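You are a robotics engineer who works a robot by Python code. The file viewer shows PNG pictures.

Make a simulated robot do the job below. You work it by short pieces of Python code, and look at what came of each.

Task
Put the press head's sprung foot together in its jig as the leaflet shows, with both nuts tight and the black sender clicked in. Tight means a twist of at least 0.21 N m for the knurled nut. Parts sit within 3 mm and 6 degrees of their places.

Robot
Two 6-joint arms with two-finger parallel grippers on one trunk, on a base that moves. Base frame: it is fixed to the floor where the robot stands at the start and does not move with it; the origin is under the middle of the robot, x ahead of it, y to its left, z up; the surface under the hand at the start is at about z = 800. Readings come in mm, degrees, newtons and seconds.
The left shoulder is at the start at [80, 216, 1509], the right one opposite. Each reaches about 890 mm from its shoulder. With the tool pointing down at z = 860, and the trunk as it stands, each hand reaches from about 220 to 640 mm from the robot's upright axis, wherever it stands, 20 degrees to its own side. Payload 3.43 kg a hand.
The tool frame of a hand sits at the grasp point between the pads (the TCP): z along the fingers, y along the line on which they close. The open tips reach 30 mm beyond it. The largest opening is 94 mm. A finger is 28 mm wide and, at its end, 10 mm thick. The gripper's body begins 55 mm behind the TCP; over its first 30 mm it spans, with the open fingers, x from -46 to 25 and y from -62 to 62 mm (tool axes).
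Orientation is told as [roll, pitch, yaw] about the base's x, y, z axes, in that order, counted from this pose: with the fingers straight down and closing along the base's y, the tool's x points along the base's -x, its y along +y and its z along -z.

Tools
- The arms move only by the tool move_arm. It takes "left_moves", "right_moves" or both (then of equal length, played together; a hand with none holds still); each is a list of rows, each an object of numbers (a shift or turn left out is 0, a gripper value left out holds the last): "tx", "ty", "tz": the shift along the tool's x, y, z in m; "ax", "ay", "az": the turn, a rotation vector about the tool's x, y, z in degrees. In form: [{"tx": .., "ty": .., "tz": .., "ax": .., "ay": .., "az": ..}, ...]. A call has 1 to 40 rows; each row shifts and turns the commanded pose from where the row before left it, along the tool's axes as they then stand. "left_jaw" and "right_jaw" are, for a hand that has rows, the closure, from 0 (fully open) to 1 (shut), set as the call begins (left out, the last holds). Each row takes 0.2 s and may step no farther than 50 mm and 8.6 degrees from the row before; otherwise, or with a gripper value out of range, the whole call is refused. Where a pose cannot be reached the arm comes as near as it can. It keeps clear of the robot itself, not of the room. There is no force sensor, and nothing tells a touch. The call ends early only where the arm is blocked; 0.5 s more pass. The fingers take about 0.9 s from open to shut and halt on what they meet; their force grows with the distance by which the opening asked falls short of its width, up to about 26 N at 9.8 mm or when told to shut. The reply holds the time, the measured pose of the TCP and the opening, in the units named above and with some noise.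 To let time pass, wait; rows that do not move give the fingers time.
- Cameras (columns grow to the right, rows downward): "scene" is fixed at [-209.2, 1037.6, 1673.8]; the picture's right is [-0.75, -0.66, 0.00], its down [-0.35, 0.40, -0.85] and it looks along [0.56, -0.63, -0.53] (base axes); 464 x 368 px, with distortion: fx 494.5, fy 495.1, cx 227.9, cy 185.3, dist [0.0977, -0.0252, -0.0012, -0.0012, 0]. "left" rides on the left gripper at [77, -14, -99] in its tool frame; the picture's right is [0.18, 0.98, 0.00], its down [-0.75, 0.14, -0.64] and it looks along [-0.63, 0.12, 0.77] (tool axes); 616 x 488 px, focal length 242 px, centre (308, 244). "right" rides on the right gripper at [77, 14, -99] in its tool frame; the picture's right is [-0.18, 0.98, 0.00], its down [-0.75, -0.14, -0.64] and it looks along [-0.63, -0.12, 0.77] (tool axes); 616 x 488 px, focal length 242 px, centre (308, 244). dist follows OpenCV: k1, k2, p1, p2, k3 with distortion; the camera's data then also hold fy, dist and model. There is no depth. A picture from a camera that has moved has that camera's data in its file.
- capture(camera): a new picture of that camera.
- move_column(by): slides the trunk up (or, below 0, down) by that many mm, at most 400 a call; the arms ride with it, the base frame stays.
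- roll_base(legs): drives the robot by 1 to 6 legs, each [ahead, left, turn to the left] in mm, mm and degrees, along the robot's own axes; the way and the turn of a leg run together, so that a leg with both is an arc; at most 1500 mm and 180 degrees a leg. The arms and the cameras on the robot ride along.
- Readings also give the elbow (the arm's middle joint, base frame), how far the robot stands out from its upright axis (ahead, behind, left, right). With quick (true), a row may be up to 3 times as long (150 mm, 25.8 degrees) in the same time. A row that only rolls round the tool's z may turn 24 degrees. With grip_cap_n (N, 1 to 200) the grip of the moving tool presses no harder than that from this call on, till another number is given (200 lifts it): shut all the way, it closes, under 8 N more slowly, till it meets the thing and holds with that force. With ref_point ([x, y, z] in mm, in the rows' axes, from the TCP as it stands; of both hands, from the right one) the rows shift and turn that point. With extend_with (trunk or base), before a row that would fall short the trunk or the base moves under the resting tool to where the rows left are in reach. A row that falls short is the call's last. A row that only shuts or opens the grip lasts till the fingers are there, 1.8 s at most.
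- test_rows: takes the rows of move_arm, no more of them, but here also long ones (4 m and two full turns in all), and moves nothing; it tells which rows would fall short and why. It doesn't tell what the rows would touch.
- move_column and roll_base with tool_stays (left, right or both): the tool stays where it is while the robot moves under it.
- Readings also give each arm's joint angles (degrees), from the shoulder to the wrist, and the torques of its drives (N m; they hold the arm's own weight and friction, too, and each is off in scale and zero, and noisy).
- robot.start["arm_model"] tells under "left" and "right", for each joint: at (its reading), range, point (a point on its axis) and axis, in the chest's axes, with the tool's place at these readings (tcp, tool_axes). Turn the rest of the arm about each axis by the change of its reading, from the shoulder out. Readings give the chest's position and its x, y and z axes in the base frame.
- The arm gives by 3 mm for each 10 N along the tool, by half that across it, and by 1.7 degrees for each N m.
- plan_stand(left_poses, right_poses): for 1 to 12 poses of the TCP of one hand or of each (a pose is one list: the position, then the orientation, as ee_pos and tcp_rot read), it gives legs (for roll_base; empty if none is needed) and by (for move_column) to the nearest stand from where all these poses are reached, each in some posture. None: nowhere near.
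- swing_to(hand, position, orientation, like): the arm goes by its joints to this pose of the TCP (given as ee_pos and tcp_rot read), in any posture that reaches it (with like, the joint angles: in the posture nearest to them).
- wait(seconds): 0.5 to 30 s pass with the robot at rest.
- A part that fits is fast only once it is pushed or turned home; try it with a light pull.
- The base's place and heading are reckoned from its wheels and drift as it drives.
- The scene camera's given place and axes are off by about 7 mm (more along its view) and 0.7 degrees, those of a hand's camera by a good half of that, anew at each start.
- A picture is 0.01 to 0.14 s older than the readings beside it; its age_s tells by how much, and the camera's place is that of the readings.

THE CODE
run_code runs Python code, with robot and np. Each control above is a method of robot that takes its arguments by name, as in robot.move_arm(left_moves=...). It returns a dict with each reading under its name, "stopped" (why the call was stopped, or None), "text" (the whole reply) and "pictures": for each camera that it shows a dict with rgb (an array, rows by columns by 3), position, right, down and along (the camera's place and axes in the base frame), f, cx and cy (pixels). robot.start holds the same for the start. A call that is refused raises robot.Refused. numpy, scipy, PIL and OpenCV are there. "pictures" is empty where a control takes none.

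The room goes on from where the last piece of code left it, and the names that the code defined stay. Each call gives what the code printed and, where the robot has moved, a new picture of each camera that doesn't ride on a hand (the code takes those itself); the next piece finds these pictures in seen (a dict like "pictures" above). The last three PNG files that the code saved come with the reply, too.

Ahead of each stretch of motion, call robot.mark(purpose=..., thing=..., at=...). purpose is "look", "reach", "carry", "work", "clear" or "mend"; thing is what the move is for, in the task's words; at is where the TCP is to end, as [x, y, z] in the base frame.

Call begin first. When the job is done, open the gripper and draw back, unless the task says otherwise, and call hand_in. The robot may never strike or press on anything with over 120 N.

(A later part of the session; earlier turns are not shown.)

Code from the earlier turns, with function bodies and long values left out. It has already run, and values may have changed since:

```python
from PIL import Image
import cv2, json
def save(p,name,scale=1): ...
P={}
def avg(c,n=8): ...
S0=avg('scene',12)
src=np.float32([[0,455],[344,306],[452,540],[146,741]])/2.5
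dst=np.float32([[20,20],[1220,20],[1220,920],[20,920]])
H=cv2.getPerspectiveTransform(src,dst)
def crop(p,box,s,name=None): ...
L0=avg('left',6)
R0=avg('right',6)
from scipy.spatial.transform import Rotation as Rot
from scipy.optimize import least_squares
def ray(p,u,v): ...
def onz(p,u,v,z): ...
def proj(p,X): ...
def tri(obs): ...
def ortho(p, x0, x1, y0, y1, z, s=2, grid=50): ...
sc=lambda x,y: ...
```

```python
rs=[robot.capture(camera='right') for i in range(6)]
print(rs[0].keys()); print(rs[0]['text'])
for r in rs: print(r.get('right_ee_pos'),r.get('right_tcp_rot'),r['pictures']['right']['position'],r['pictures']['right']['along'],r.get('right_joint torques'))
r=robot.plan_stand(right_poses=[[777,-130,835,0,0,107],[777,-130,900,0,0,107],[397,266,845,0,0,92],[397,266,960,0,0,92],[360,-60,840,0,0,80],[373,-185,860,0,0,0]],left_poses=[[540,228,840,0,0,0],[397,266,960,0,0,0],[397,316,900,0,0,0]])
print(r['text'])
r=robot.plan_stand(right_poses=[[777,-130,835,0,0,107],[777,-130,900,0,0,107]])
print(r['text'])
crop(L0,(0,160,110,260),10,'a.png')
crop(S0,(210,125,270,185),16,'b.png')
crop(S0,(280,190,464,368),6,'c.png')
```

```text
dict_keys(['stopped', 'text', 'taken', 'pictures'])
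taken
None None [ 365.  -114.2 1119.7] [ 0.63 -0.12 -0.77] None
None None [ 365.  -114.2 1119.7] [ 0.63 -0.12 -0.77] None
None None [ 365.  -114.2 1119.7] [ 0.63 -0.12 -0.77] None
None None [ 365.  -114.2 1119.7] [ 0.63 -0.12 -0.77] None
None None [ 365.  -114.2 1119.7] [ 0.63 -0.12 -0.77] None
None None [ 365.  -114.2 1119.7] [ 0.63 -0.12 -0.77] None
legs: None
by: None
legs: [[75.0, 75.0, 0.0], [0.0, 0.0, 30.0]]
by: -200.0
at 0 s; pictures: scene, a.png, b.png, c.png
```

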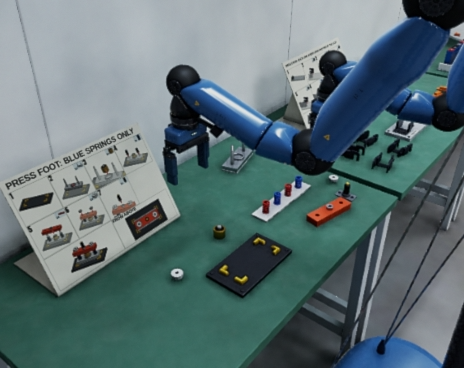

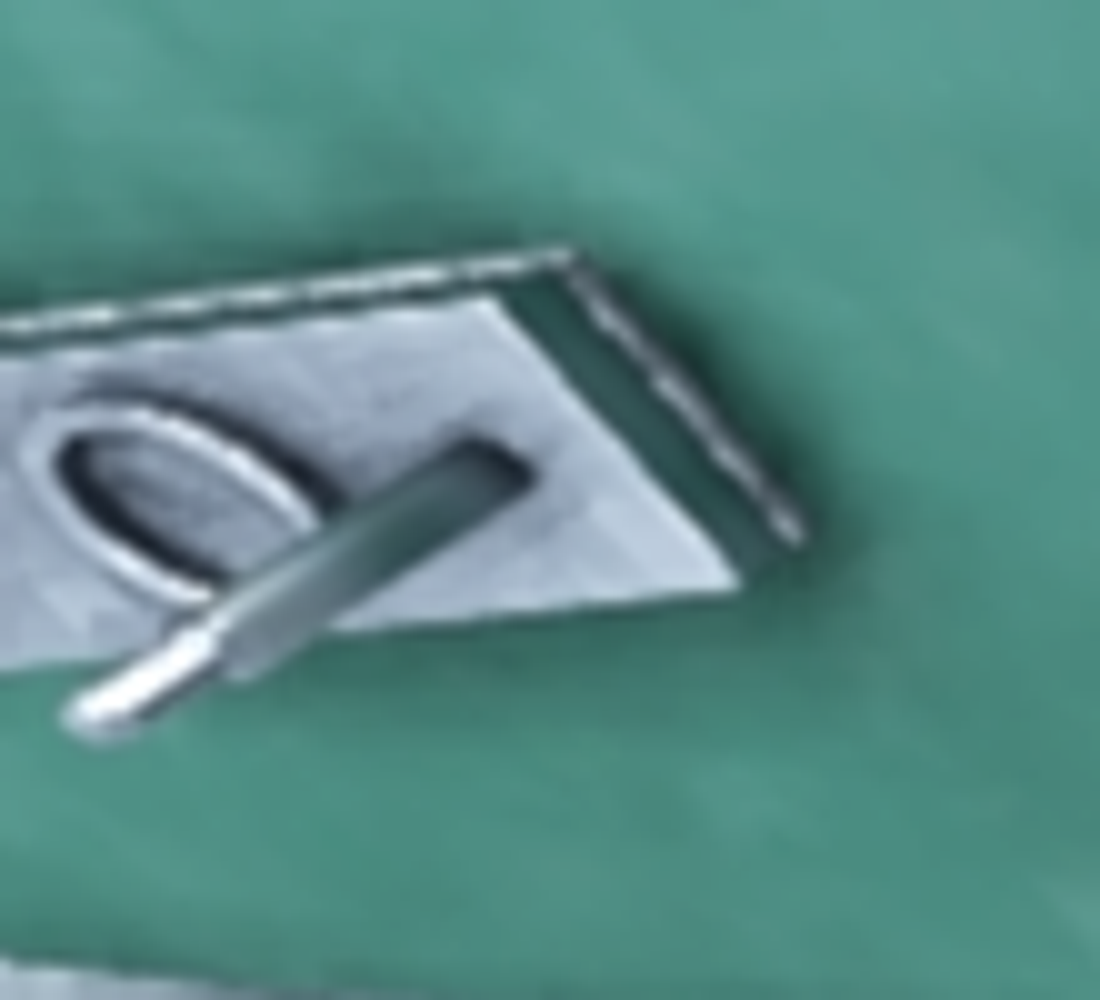

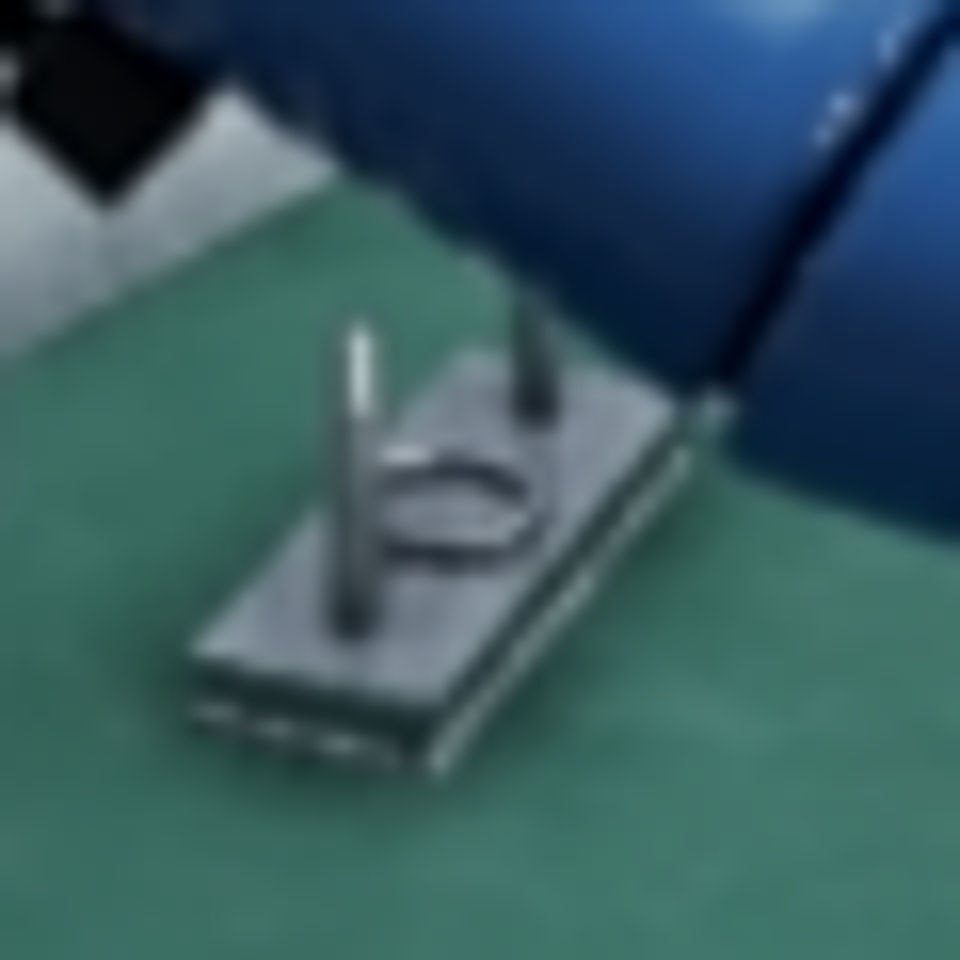

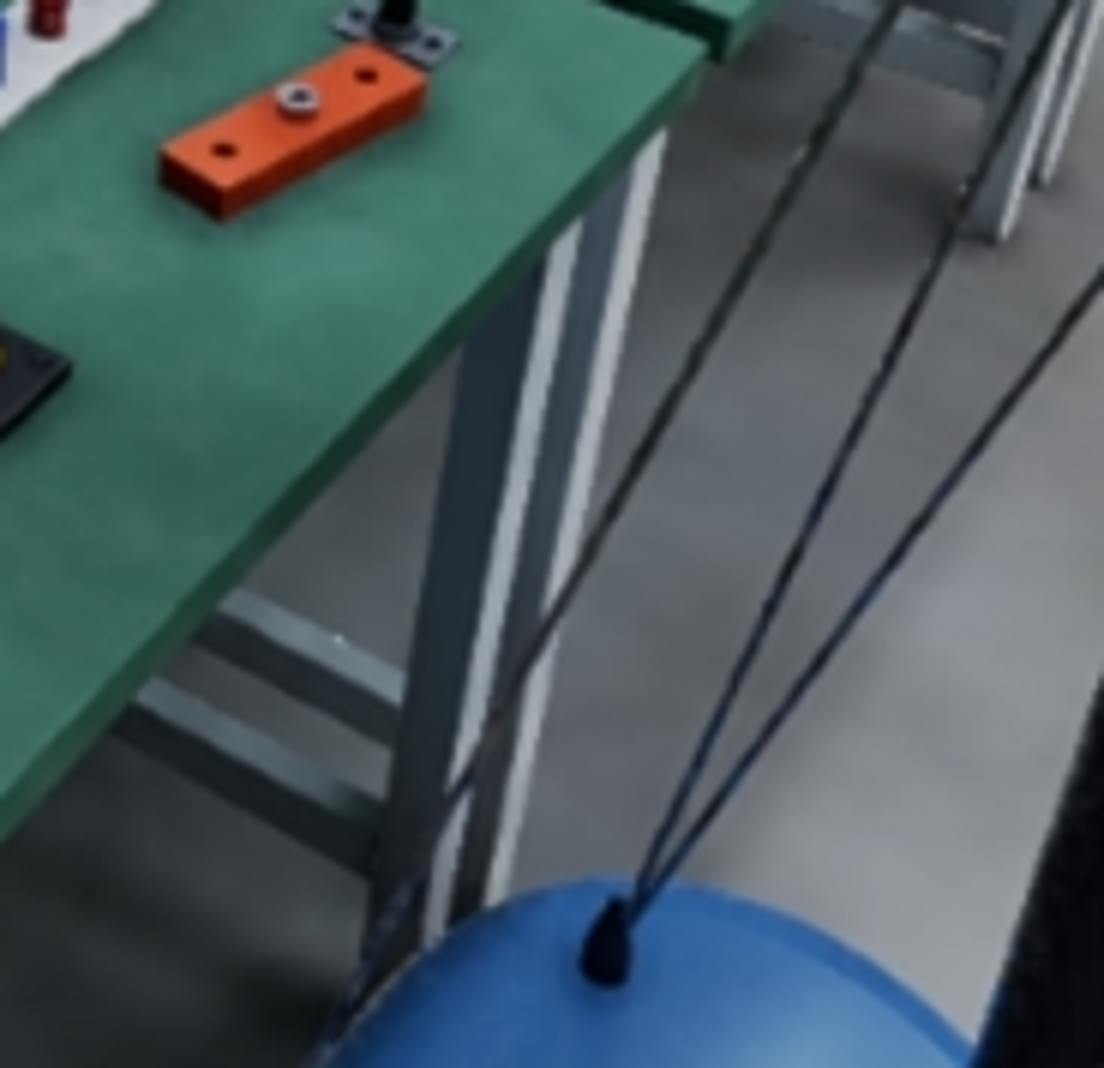

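```python
AM=robot.start['arm_model']
def fk(h,q):
    m=AM[h]; R=np.eye(3); t=np.zeros(3); pts=[]
    for i in range(7):
        p=np.array(m['point'][i]); pts.append(R@p+t)
        a=np.array(m['axis'][i])
        if not a.any(): continue
        Ri=Rot.from_rotvec(a/np.linalg.norm(a)*np.radians(q[i]-m['at'][i])).as_matrix()
        t=t+R@(p-Ri@p); R=R@Ri
    return R@np.array(m['tcp'])+t, R@np.array(m['tool_axes']).T, pts
R00=np.diag([-1.,1,-1])
def RM(rpy): return Rot.from_euler('xyz',rpy,degrees=True).as_matrix()@R00
def RPY(R): return Rot.from_matrix(R@R00.T).as_euler('xyz',degrees=True)
def ik(h,pos,rpy,stand=(0,0,0,1508.4),q0=None):
    Rb=Rot.from_euler('z',stand[2],degrees=True).as_matrix()
    p=Rb.T@(np.array(pos,float)-[stand[0],stand[1],stand[3]]); R=Rb.T@RM(rpy)
    idx=[0,1,3,4,5,6]
    if q0 is None:
        q0=np.array(AM[h]['at']); sh=np.array(AM[h]['point'][1]); az=np.degrees(np.arctan2(p[1]-sh[1],p[0]-sh[0]))
        s=1 if h=='left' else -1
        q0[0]=s*az; q0[6]=s*(rpy[2]-stand[2]-az); q0[1]=30;q0[3]=60;q0[5]=-90
    def f(x):
        q=np.zeros(7);q[idx]=x;a,b,_=fk(h,q)
        return np.r_[a-p,200*Rot.from_matrix(b@R.T).as_rotvec()]
    r=least_squares(f,np.array(q0)[idx]); q=np.zeros(7);q[idx]=r.x
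    return q,round(float(np.linalg.norm(r.fun)),1)
print(ik('right',[442.8,-128.9,1020.3],[0,0,0]))
poses=[('right',[777,-130,833],107),('right',[777,-130,920],107),('right',[397,266,843],92),('right',[397,266,980],92),('right',[360,-60,835],80),('right',[373,-185,860],0),('right',[447,-230,833],0),('right',[508,-120,850],0),('right',[397,316,900],0),
('left',[540,228,840],0),('left',[397,266,980],0),('left',[397,316,900],0),('left',[397,216,900],0),('left',[510,425,833],0)]
for st in [(100,0,0,1330),(110,60,0,1330),(120,60,0,1380),(75,75,30,1308),(100,50,10,1350)]:
    print(st)
    for h,p,y in poses:
        q,e=ik(h,p,[0,0,y],st); print('  ',h,p,y,q[[0,1,3,5,6]].round(0),e)
for z in [0,100,200,300,400]:
    print(z,'dome edge',onz(S0,385,337,z),onz(S0,335,365,z),onz(S0,442,366,z),'knob',onz(S0,381,353,z))
print('leg top',onz(S0,373,226,770),onz(S0,389,212,770),'leg at', onz(S0,353,345,100),onz(S0,353,345,200),onz(S0,353,345,300))
print('column',[onz(S0,452,340,z) for z in [600,800,1000]])
```

```text
(array([ -13.45,    4.08,    0.  ,  106.24,    0.  , -110.32,   13.45]), 0.0)
(100, 0, 0, 1330)
   right [777, -130, 833] 107 [ -8.  48.  35. -83. -99.] 0.0
   right [777, -130, 920] 107 [  -8.   46.   55. -101.  -99.] 0.0
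   right [397, 266, 843] 92 [ -66.   29.   70. -100.  -26.] 0.0
   right [397, 266, 980] 92 [ -66.   35.   86. -121.  -26.] 0.0
   right [360, -60, 835] 80 [ -41.  -18.  126. -109.  -39.] 0.0
   right [373, -185, 860] 0 [  -9.  -24.  135. -111.    9.] 0.0
   right [447, -230, 833] 0 [   3.  -13.  122. -109.   -3.] 0.0
   right [508, -120, 850] 0 [ -16.   -0.  113. -113.   16.] 0.0
   right [397, 316, 900] 0 [ -68.   39.   64. -103.   68.] 0.0
   left [540, 228, 840] 0 [   2.    2.  108. -110.   -2.] 0.0
   left [397, 266, 980] 0 [  13.   -7.  147. -140.  -13.] 0.0
   left [397, 316, 900] 0 [  25.  -14.  135. -122.  -25.] 0.0
   left [397, 216, 900] 0 [   0.  -18.  138. -121.   -0.] 0.0
   left [510, 425, 833] 0 [  32.    6.  102. -108.  -32.] 0.0
(110, 60, 0, 1330)
   right [777, -130, 833] 107 [  -3.   42.   45.  -88. -104.] 0.0
   right [777, -130, 920] 107 [  -3.   42.   62. -104. -104.] 0.0
   right [397, 266, 843] 92 [ -64.   19.   86. -105.  -28.] 0.0
   right [397, 266, 980] 92 [ -64.   26.  101. -127.  -28.] 0.0
   right [360, -60, 835] 80 [ -29.  -25.  131. -106.  -51.] 0.0
   right [373, -185, 860] 0 [   9.  -26.  136. -111.   -9.] 0.0
   right [447, -230, 833] 0 [  16.  -13.  122. -109.  -16.] 0.0
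   right [508, -120, 850] 0 [  -6.   -4.  117. -113.    6.] 0.0
   right [397, 316, 900] 0 [ -66.   28.   82. -110.   66.] 0.0
   left [540, 228, 840] 0 [  -8.    1.  110. -110.    8.] 0.0
   left [397, 266, 980] 0 [  -3.  -10.  150. -140.    3.] 0.0
   left [397, 316, 900] 0 [  11.  -19.  139. -121.  -11.] 0.0
   left [397, 216, 900] 0 [ -16.  -18.  139. -121.   16.] 0.0
   left [510, 425, 833] 0 [  25.    1.  109. -109.  -25.] 0.0
(120, 60, 0, 1380)
   right [777, -130, 833] 107 [  -3.   43.   34.  -78. -104.] 0.0
   right [777, -130, 920] 107 [  -3.   39.   58.  -97. -104.] 0.0
   right [397, 266, 843] 92 [-65.  18.  79. -97. -27.] 0.0
   right [397, 266, 980] 92 [ -65.   22.   98. -120.  -27.] 0.0
   right [360, -60, 835] 80 [-31. -27. 124. -96. -49.] 0.0
   right [373, -185, 860] 0 [  10.  -29.  129. -100.  -10.] 0.0
   right [447, -230, 833] 0 [  17.  -15.  115. -100.  -17.] 0.0
   right [508, -120, 850] 0 [  -7.   -7.  111. -104.    7.] 0.0
   right [397, 316, 900] 0 [ -67.   26.   76. -103.   67.] 0.0
   left [540, 228, 840] 0 [  -8.   -2.  104. -102.    8.] 0.0
   left [397, 266, 980] 0 [  -3.  -18.  145. -127.    3.] 0.0
   left [397, 316, 900] 0 [  12.  -23.  133. -110.  -12.] 0.0
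   left [397, 216, 900] 0 [ -17.  -23.  133. -110.   17.] 0.0
   left [510, 425, 833] 0 [  26.   -2.  102. -100.  -26.] 0.0
(75, 75, 30, 1308)
   right [777, -130, 833] 107 [  36.   29.   72. -102. -113.] 0.0
   right [777, -130, 920] 107 [  36.   32.   83. -115. -113.] 0.0
   right [397, 266, 843] 92 [ -37.    4.  110. -115.  -25.] 0.0
   right [397, 266, 980] 92 [ -37.   15.  124. -139.  -25.] 0.0
   right [360, -60, 835] 80 [  24.  -41.  143. -102.  -74.] 0.0
   right [373, -185, 860] 0 [  73.  -28.  142. -114.  -43.] 0.0
   right [447, -230, 833] 0 [  69.  -15.  128. -113.  -39.] 0.0
   right [508, -120, 850] 0 [  41.  -12.  129. -117.  -11.] 0.0
   right [397, 316, 900] 0 [ -39.   14.  108. -122.   69.] 0.0
   left [540, 228, 840] 0 [ -38.   26.   79. -105.    8.] 0.0
   left [397, 266, 980] 0 [ -36.   15.  125. -140.    6.] 0.0
   left [397, 316, 900] 0 [ -28.    7.  118. -125.   -2.] 0.0
   left [397, 216, 900] 0 [ -43.    8.  116. -125.   13.] 0.0
   left [510, 425, 833] 0 [ -15.   23.   83. -106.  -15.] 0.0
(100, 50, 10, 1350)
   right [777, -130, 833] 107 [   8.   36.   53.  -89. -105.] 0.0
   right [777, -130, 920] 107 [   8.   36.   68. -105. -105.] 0.0
   right [397, 266, 843] 92 [ -56.   16.   87. -103.  -26.] 0.0
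   right [397, 266, 980] 92 [ -56.   23.  103. -126.  -26.] 0.0
   right [360, -60, 835] 80 [ -22.  -30.  131. -101.  -48.] 0.0
   right [373, -185, 860] 0 [  23.  -31.  136. -105.  -13.] 0.0
   right [447, -230, 833] 0 [  29.  -17.  122. -105.  -19.] 0.0
   right [508, -120, 850] 0 [   4.   -9.  118. -109.    6.] 0.0
   right [397, 316, 900] 0 [ -59.   25.   84. -109.   69.] 0.0
   left [540, 228, 840] 0 [ -17.    8.   98. -105.    7.] 0.0
   left [397, 266, 980] 0 [ -12.   -5.  140. -135.    2.] 0.0
   left [397, 316, 900] 0 [  -1.  -12.  130. -118.   -9.] 0.0
   left [397, 216, 900] 0 [ -23.  -11.  129. -118.   13.] 0.0
   left [510, 425, 833] 0 [  12.    7.   97. -104.  -22.] 0.0
0 dome edge [ 265.71 -498.85    0.  ] [ 347.86 -234.22    0.  ] [  36.09 -516.74    0.  ] knob [ 240.15 -411.5     0.  ]
100 dome edge [ 237.34 -407.06  100.  ] [ 314.58 -158.24  100.  ] [  21.44 -423.87  100.  ] knob [ 213.31 -324.93  100.  ]
200 dome edge [ 208.97 -315.26  200.  ] [281.3  -82.26 200.  ] [   6.78 -331.01  200.  ] knob [ 186.46 -238.35  200.  ]
300 dome edge [ 180.59 -223.47  300.  ] [248.02  -6.27 300.  ] [  -7.87 -238.15  300.  ] knob [ 159.61 -151.78  300.  ]
400 dome edge [ 152.22 -131.67  400.  ] [214.74  69.71 400.  ] [ -22.53 -145.29  400.  ] knob [132.77 -65.2  400.  ]
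leg top [ 268.3  -159.95  770.  ] [ 266.48 -260.02  770.  ] leg at [ 310.91 -286.28  100.  ] [ 277.86 -202.16  200.  ] [ 244.82 -118.04  300.  ]
column [array([-39.44, -59.73, 600.  ]), array([-71.06, 144.66, 800.  ]), array([-102.68,  349.04, 1000.  ])]
at 0 s; pictures: none, as the robot has not moved
```

```python
from scipy.spatial.transform import Slerp
ST={'r':robot.start}; LOG=[]
def upd(r):
    ST['r']=r; LOG.append({k:v for k,v in r.items() if k not in('pictures','text')}); return r
def pose(h,r=None):
    r=r or ST['r']; return np.array(r[h+'_ee_pos'],float),RM(r[h+'_tcp_rot'])
def show(r,hs=('left','right')):
    print('t',r['time'],'stopped',r['stopped'],'base',r.get('robot x, y, heading'),'chest',r.get('chest position'))
    for h in hs: print(' ',h,r[h+'_ee_pos'],r[h+'_tcp_rot'],'w',r[h+'_gripper_width'],'q',r[h+'_joint angles'],'tq',r[h+'_joint torques'])
def mkrows(p0,R0,wps,v=42,w=8,blend=40,n=None,ease=True):
    Ps=[np.array(p0,float)]+[np.array(x[0],float) for x in wps]
    Rs=[R0]+[(RM(x[1]) if np.ndim(x[1])==1 else x[1]) for x in wps]
    # dense polyline with rounded corners
    sl=Slerp(np.arange(len(Ps)),Rot.from_matrix(Rs)); Ps=np.array(Ps); m=len(Ps)-1
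    us=np.linspace(0,m,200*m+1); D=np.array([np.interp(us,np.arange(m+1),Ps[:,k]) for k in range(3)]).T
    for i in range(1,m):
        a=Ps[i]-Ps[i-1]; b=Ps[i+1]-Ps[i]; la,lb=np.linalg.norm(a),np.linalg.norm(b)
        if la<1e-6 or lb<1e-6 or blend<=0: continue
        fa,fb=min(.5,blend/la),min(.5,blend/lb); k=(us>=i-fa)&(us<=i+fb)
        t=np.where(us[k]<i,.5*(us[k]-(i-fa))/fa,.5+.5*(us[k]-i)/fb)[:,None]
        D[k]=(1-t)**2*(Ps[i]-fa*a)+2*t*(1-t)*Ps[i]+t**2*(Ps[i]+fb*b)
    RR=sl(us); ang=np.degrees((RR[:-1].inv()*RR[1:]).magnitude())
    c=np.r_[0,np.cumsum(np.maximum(np.linalg.norm(np.diff(D,axis=0),axis=1)/v,ang/w)+1e-9)]
    def prof(N):
        s=np.ones(N)
        if ease and N>=3: s[0]=.5; s[-1]=.4
        if ease and N>=6: s[-2]=.75
        return s
    N=n or 1
    while not n and prof(N).sum()<c[-1]: N+=1
    s=np.cumsum(prof(N)); s=s/s[-1]*c[-1]
    u=np.clip(np.interp(s,c,us),0,m); PP=np.array([np.interp(u,us,D[:,k]) for k in range(3)]).T; RR=sl(u).as_matrix()
    rows=[];p,R=Ps[0],R0
    for pn,Rn in zip(PP,RR):
        t=R.T@(pn-p)/1000; a=Rot.from_matrix(R.T@Rn).as_rotvec(degrees=True)
        rows.append(dict(tx=float(t[0]),ty=float(t[1]),tz=float(t[2]),ax=float(a[0]),ay=float(a[1]),az=float(a[2]))); p,R=pn,Rn
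    return rows
def go(h,wps,jaw=None,test=False,cap=None,start=None,**kw):
    p0,R0=start or pose(h); rows=mkrows(p0,R0,wps,**kw)
    a={h+'_moves':rows}
    if test: print(robot.test_rows(**a)['text']); return
    if jaw is not None: a[h+'_jaw']=jaw
    if cap is not None: a['grip_cap_n']=cap
    r=upd(robot.move_arm(**a)); show(r,(h,)); return r
V={}
def snap(h,name,n=4,s=2):
    p=avg(h,n); p['hand']=h; p['read']=LOG[-1] if LOG else None; V[name]=p
    if s: save(p,name+'.png',s)
    return p
L0['hand']='left';R0['hand']='right';V['L0']=L0;V['R0']=R0
robot.mark(purpose='reach',thing='base plate of the press foot',at=[521,45,1020])
r=upd(robot.roll_base(legs=[[64,44,15]])); print(r['text'])
snap('left','L1');snap('right','R1')
for n in ['L1','R1']:
    p=V[n];P_,R_=pose(p['hand']); print(R_.T@(p['position']-P_),(R_.T@p['right']*1000),(R_.T@p['along']*1000))
```

```text
time: 1.9
left_ee_pos: [500.1, 512.4, 1078.0]
left_tcp_rot: [-0.2, 0.1, 14.6]
left_gripper_width: 94.0
left_joint angles: [14.2, 22.6, 0.0, 91.4, 0.0, -114.0, -14.2]
left_joint torques: [-0.13, 10.41, 0.46, 5.38, -0.02, -0.06, 0.14]
left_elbow: [233.0, 364.8, 1188.9]
right_ee_pos: [519.4, 39.8, 1020.0]
right_tcp_rot: [-0.1, 0.0, 14.6]
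right_gripper_width: 94.1
right_joint angles: [-13.5, 4.0, 0.0, 106.5, 0.0, -110.5, 13.5]
right_joint torques: [0.09, 10.37, -0.15, 7.13, -0.07, -0.07, 0.08]
right_elbow: [243.8, -105.4, 1152.4]
trunk travel left (down, up): [-840.0, 0.0]
robot x, y, heading: [55.4, 49.4, 14.7]
stands out: [593.0, 398.0, 397.0, 375.0]
chest position: [59.5, 54.6, 1507.6]
chest axes: [[0.9678, 0.2518, -0.0011], [-0.2518, 0.9678, -0.0017], [0.0006, 0.0019, 1.0]]
[ 76.72 -15.34 -99.81] [185.51 982.59  -1.51] [-631.32  120.27  766.18]
[ 77.76  14.3  -99.43] [-184.11  982.93   -0.32] [-630.61 -117.87  767.11]
at 2 s; pictures: scene, L1.png, R1.png
```

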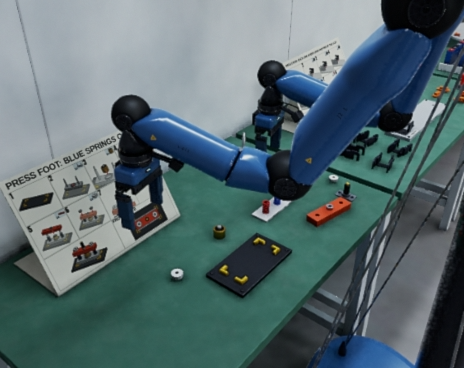

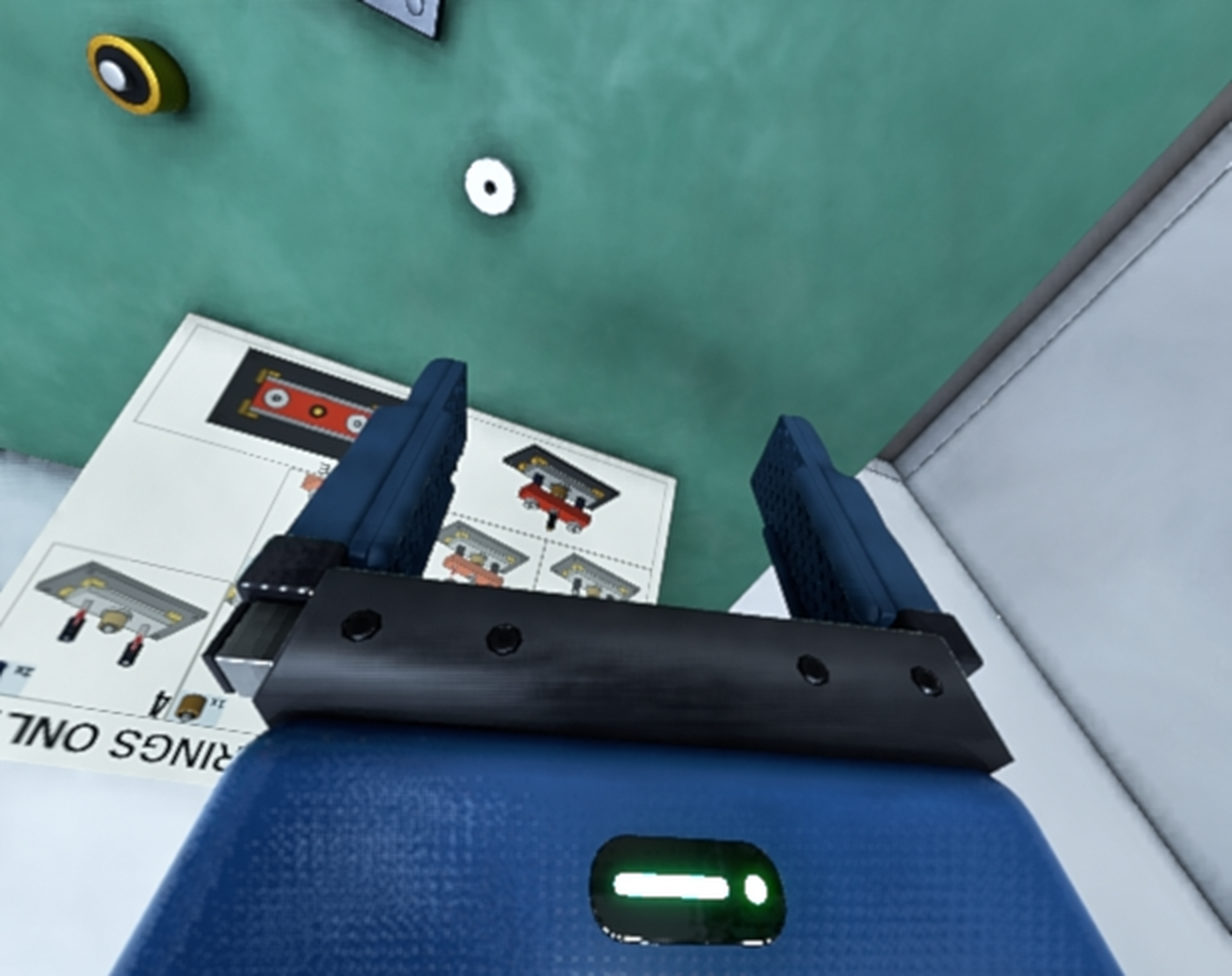

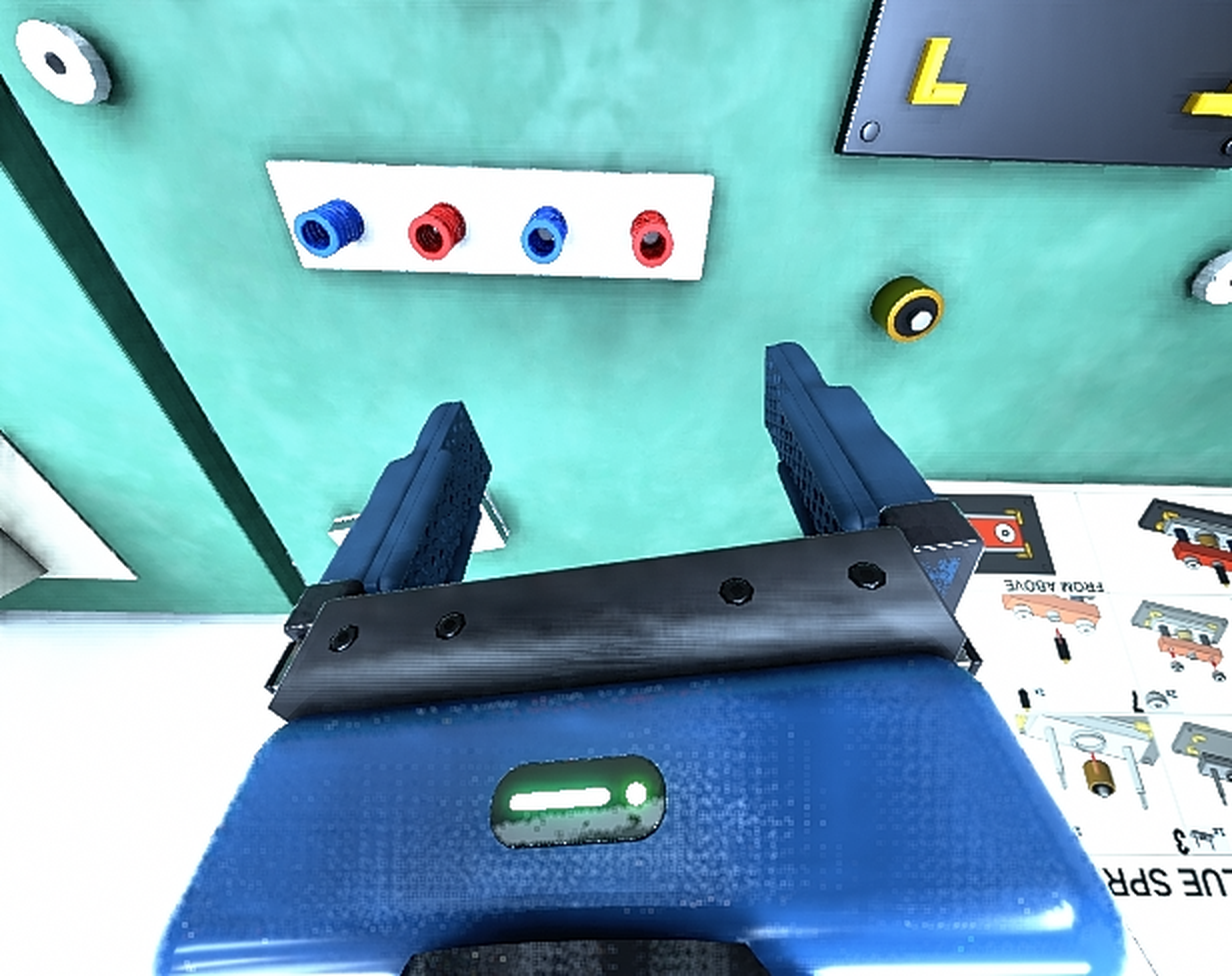

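```python
crop(V['R1'],(460,235,616,460),5).rotate(180).save('a.png')
crop(V['L1'],(0,150,340,390),4).rotate(180).save('b.png')
print(onz(V['R1'],255,267,800),onz(V['R1'],165,267,800),onz(V['R1'],251,273,814))
print('wall',onz(V['R1'],60,306,800),onz(V['R1'],140,306,800),'leftedge',onz(V['L1'],600,55,800),onz(V['L1'],450,220,800))
go('right',[([765,-135,1040],[0,0,107])],test=True)
for z,t in [(1040,1507),(1000,1507),(920,1370),(833,1370),(833,1350)]:
    print(ik('right',[777,-130,z],[0,0,107],(59.5,54.6,14.6,t)))
```

```text
[770.18 -42.67 800.  ] [ 782.16 -210.87  800.  ] [771.93 -47.71 814.  ]
wall [ 922.93 -478.8   800.  ] [ 910.34 -303.2   800.  ] leftedge [287.68 808.   800.  ] [548.08 828.66 800.  ]
every row is in reach
(array([  14.2 ,   41.2 ,    0.  ,   52.95,   -0.  ,  -94.15, -106.6 ]), 0.0)
(array([  14.2 ,   42.45,    0.  ,   43.42,   -0.  ,  -85.87, -106.6 ]), 0.0)
(array([  14.2 ,   41.14,    0.  ,   56.12,   -0.  ,  -97.25, -106.6 ]), 0.0)
(array([  14.2 ,   45.25,    0.  ,   32.53,   -0.  ,  -77.79, -106.6 ]), 0.0)
(array([  14.2 ,   43.11,    0.  ,   40.35,   -0.  ,  -83.46, -106.6 ]), 0.0)
at 2 s; pictures: scene, a.png, b.png
```

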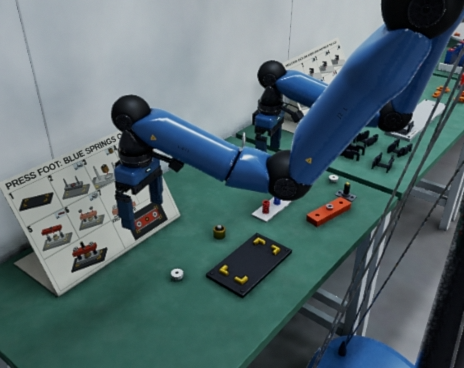

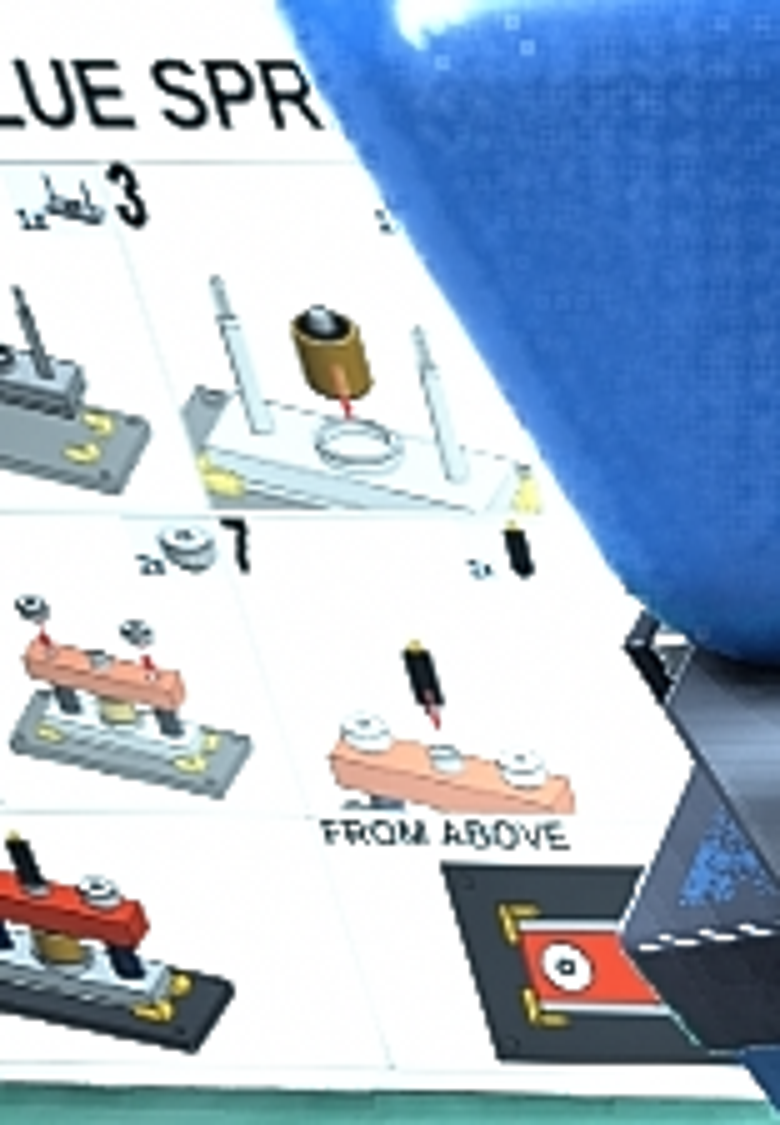

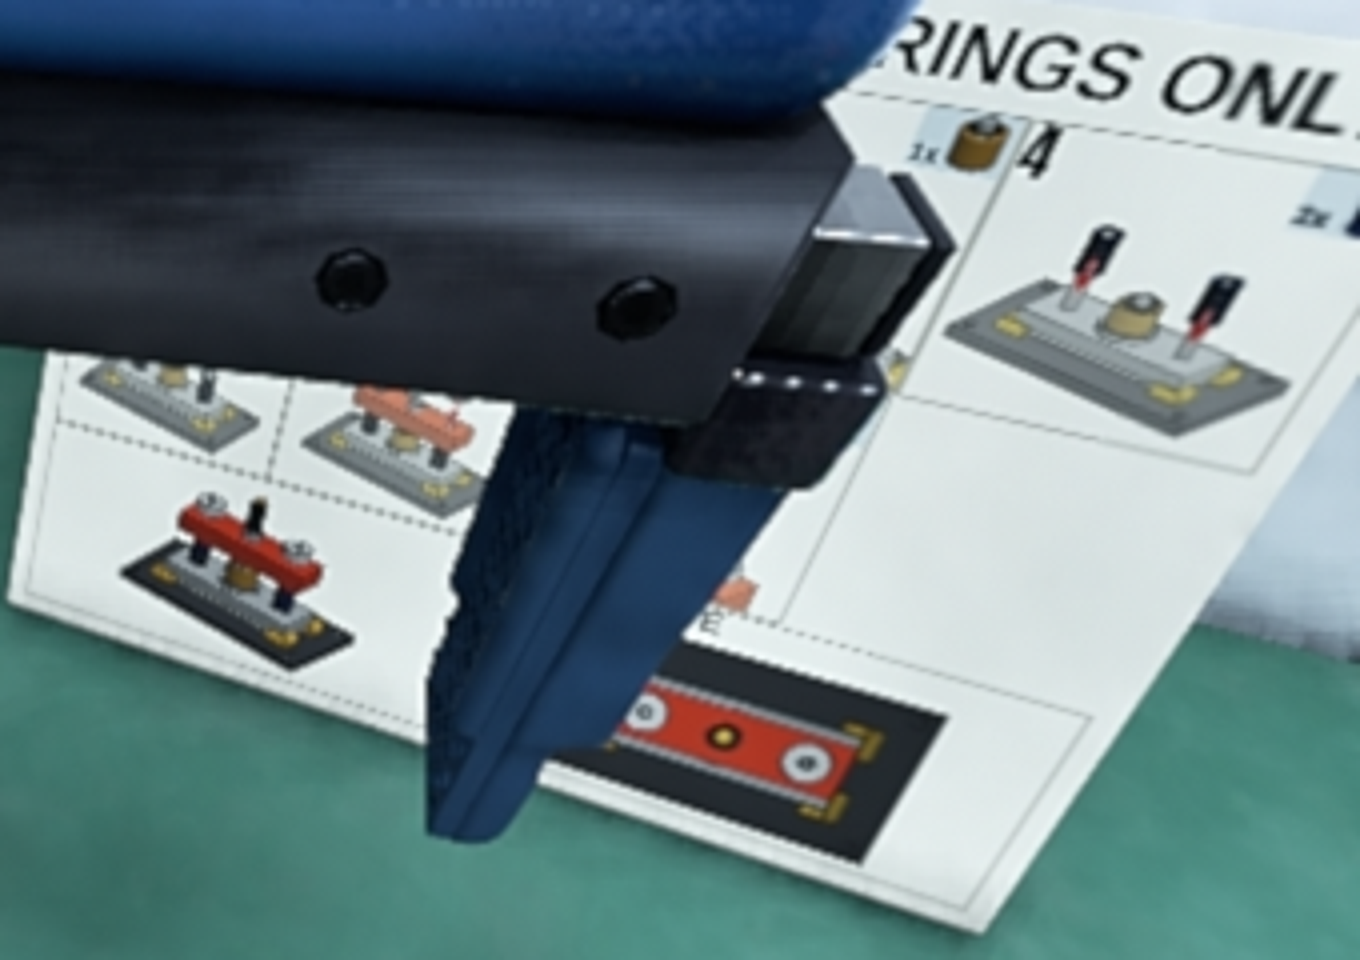

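```python
robot.mark(purpose='reach',thing='base plate of the press foot',at=[770,-130,1040])
go('right',[([770,-130,1040],[0,0,107])])
p=snap('right','R2')
P_,R_=pose('right'); print(R_.T@(p['position']-P_),(R_.T@p['right']*1000),(R_.T@p['along']*1000)); print(ST['r']['chest axes'])
```

```text
t 5.4 stopped None base [55.2, 48.9, 14.7] chest [58.1, 50.4, 1507.4]
  right [769.7, -130.9, 1041.4] [-0.3, -0.2, 107.0] w 94.1 q [14.0, 39.6, 0.0, 55.8, 0.2, -95.2, -106.4] tq [-0.05, 21.28, 0.05, 7.04, -0.08, 0.01, 0.09]
[ 78.69  15.28 -98.26] [-184.11  982.92   -1.3 ] [-629.88 -117.01  767.83]
[[0.9679, 0.2515, -0.0004], [-0.2515, 0.9679, 0.0001], [0.0004, 0.0, 1.0]]
at 5 s; pictures: scene, R2.png
```

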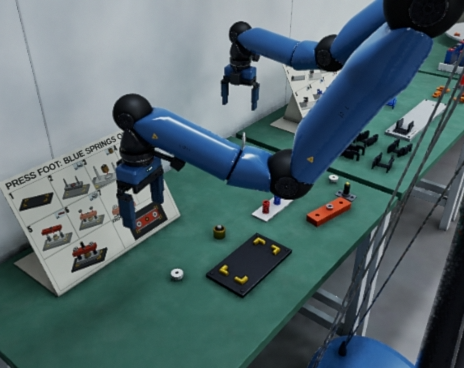

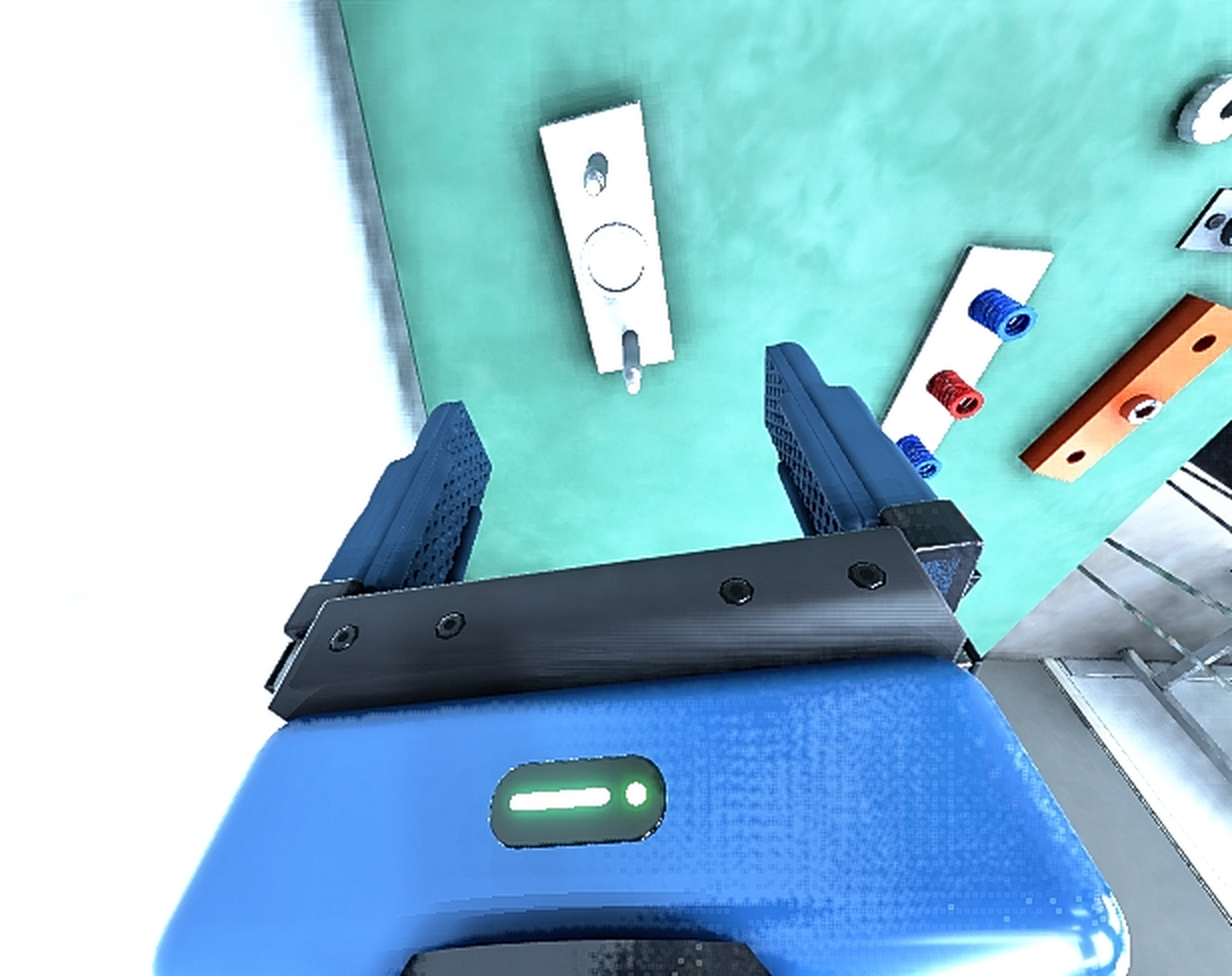

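```python
from scipy.ndimage import map_coordinates, gaussian_filter1d
def zoom(p,box,s,name=None,polys=(),pts=(),gamma=1,ticks=10):
    if isinstance(p,str): p=V[p]
    x0,y0,x1,y1=[int(b) for b in box]
    M=np.array([[s,0,(-x0)*s],[0,s,(-y0)*s]],float)   # index coords: out=(u-x0)*s
    im=cv2.warpAffine(p['rgb'],M,((x1-x0)*s,(y1-y0)*s),flags=cv2.INTER_CUBIC)
    if gamma!=1: im=(255*(im/255.)**gamma).astype(np.uint8)
    im=np.ascontiguousarray(im)
    for q in polys:
        q=np.asarray(q); cv2.polylines(im,[np.round((q-[x0,y0])*s*16).astype(np.int32)],False,(255,0,255),1,cv2.LINE_AA,4)
    for q in pts: cv2.circle(im,tuple(np.round((np.array(q)-[x0,y0])*s*16).astype(int).tolist()),24,(255,60,0),-1,cv2.LINE_AA,4)
    if ticks:
        for x in range(-(-x0//ticks)*ticks,x1,ticks): cv2.line(im,((x-x0)*s,0),((x-x0)*s,6),(255,0,255),1); cv2.putText(im,str(x),((x-x0)*s+2,16),0,.38,(255,0,255),1)
        for y in range(-(-y0//ticks)*ticks,y1,ticks): cv2.line(im,(0,(y-y0)*s),(6,(y-y0)*s),(255,0,255),1); cv2.putText(im,str(y),(8,(y-y0)*s+4),0,.38,(255,0,255),1)
    if name: Image.fromarray(im).save(name)
    return im
def tile(ims,name,cols=3):
    h=max(i.shape[0] for i in ims);w=max(i.shape[1] for i in ims);n=len(ims);rows=-(-n//cols)
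    o=np.zeros((rows*(h+4),min(n,cols)*(w+4),3),np.uint8)
    for k,i in enumerate(ims): o[(k//cols)*(h+4):(k//cols)*(h+4)+i.shape[0],(k%cols)*(w+4):(k%cols)*(w+4)+i.shape[1]]=i
    Image.fromarray(o).save(name)
def edges(p,uv,nrm,rng=2.5,wt=None,minG=6):
    img=p['rgb'].astype(float); ts=np.arange(-rng-1,rng+1.01,.125); out=[];G=[]
    X=uv[:,None,:]+ts[None,:,None]*nrm[:,None,:]
    if '_sp' not in p:
        from scipy.ndimage import spline_filter
        p['_sp']=[spline_filter(img[...,c]) for c in range(3)]
    pr=np.stack([map_coordinates(p['_sp'][c],[X[...,1],X[...,0]],order=3,prefilter=False,mode='nearest') for c in range(3)],-1)
    g=gaussian_filter1d(pr,4,axis=1,order=1)*8
    g=np.linalg.norm(g,axis=2) if wt is None else g@np.array(wt,float)
    k=np.argmax(g[:,8:-8],1)+8; i=np.arange(len(uv))
    a,b,c=g[i,k-1],g[i,k],g[i,k+1]; d=np.clip(.5*(a-c)/(a-2*b+c-1e-9),-1,1)
    E=uv+(ts[k]+d*.125)[:,None]*nrm
    ok=(b>minG)&(k>8)&(k<len(ts)-9)&(E[:,0]>1)&(E[:,1]>1)&(E[:,0]<img.shape[1]-2)&(E[:,1]<img.shape[0]-2)
    return E,ok
def fitline(p,a,b,rng=2.5,wt=None,t0=.1,t1=.9):
    a=np.array(a,float);b=np.array(b,float)
    for it in range(2):
        L=np.linalg.norm(b-a);d=(b-a)/L;n=np.array([-d[1],d[0]])
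        t=np.linspace(t0,t1,max(8,int(L*(t1-t0)*1.5)));uv=a+t[:,None]*(b-a)
        E,ok=edges(p,uv,np.tile(n,(len(t),1)),rng if it==0 else 1.5,wt)
        o=((E-uv)@n)[ok];tt=t[ok]
        r=least_squares(lambda x:x[0]*(1-tt)+x[1]*tt-o,[0,0],loss='cauchy',f_scale=.3)
        a,b=a+r.x[0]*n,b+r.x[1]*n
    return a,b
def isect(l1,l2):
    h=lambda l:np.cross([*l[0],1],[*l[1],1]); x=np.cross(h(l1),h(l2)); return x[:2]/x[2]
def quad(p,c,**k):
    if isinstance(p,str): p=V[p]
    ls=[fitline(p,c[i],c[(i+1)%len(c)],**k) for i in range(len(c))]
    return np.array([isect(ls[i-1],ls[i]) for i in range(len(c))])
def circ3(c,r,a0=0,a1=360,n=72):
    t=np.radians(np.linspace(a0,a1,n)); return np.array(c)+r*np.c_[np.cos(t),np.sin(t),0*t]
def onzs(p,E,z): return np.array([onz(p,u,v,z) for u,v in E])
def fitcirc(p,c,r,rng=2.5,wt=None,arcs=((0,355),),fixr=False,ret=False):
    if isinstance(p,str): p=V[p]
    c=np.array(c,float)
    for it in range(3):
        uv=np.vstack([proj(p,circ3(c,r,*a)) for a in arcs]); tg=np.vstack([proj(p,circ3(c,r,a[0]+1,a[1]+1)) for a in arcs])-uv
        n=np.c_[-tg[:,1],tg[:,0]]; n/=np.linalg.norm(n,axis=1)[:,None]; n*=np.sign(((uv-proj(p,c))*n).sum(1))[:,None]
        E,ok=edges(p,uv,n,rng if it==0 else min(rng,1.5),wt); W=onzs(p,E[ok],c[2])[:,:2]
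        f=lambda x:np.linalg.norm(W-x[:2],axis=1)-(r if fixr else x[2])
        s=least_squares(f,[c[0],c[1],r],loss='cauchy',f_scale=.3); c[:2]=s.x[:2]; r=r if fixr else s.x[2]
    if ret: return c,r,E[ok]
    return c,r,float(np.median(abs(s.fun)))
zoom('R2',(255,40,355,205),7,'a.png',gamma=2)
zoom('R2',(430,25,616,250),5,'b.png')
zoom('R1',(0,0,490,180),3,'c.png',ticks=20)
```

```text
at 5 s; pictures: a.png, b.png, c.png
```

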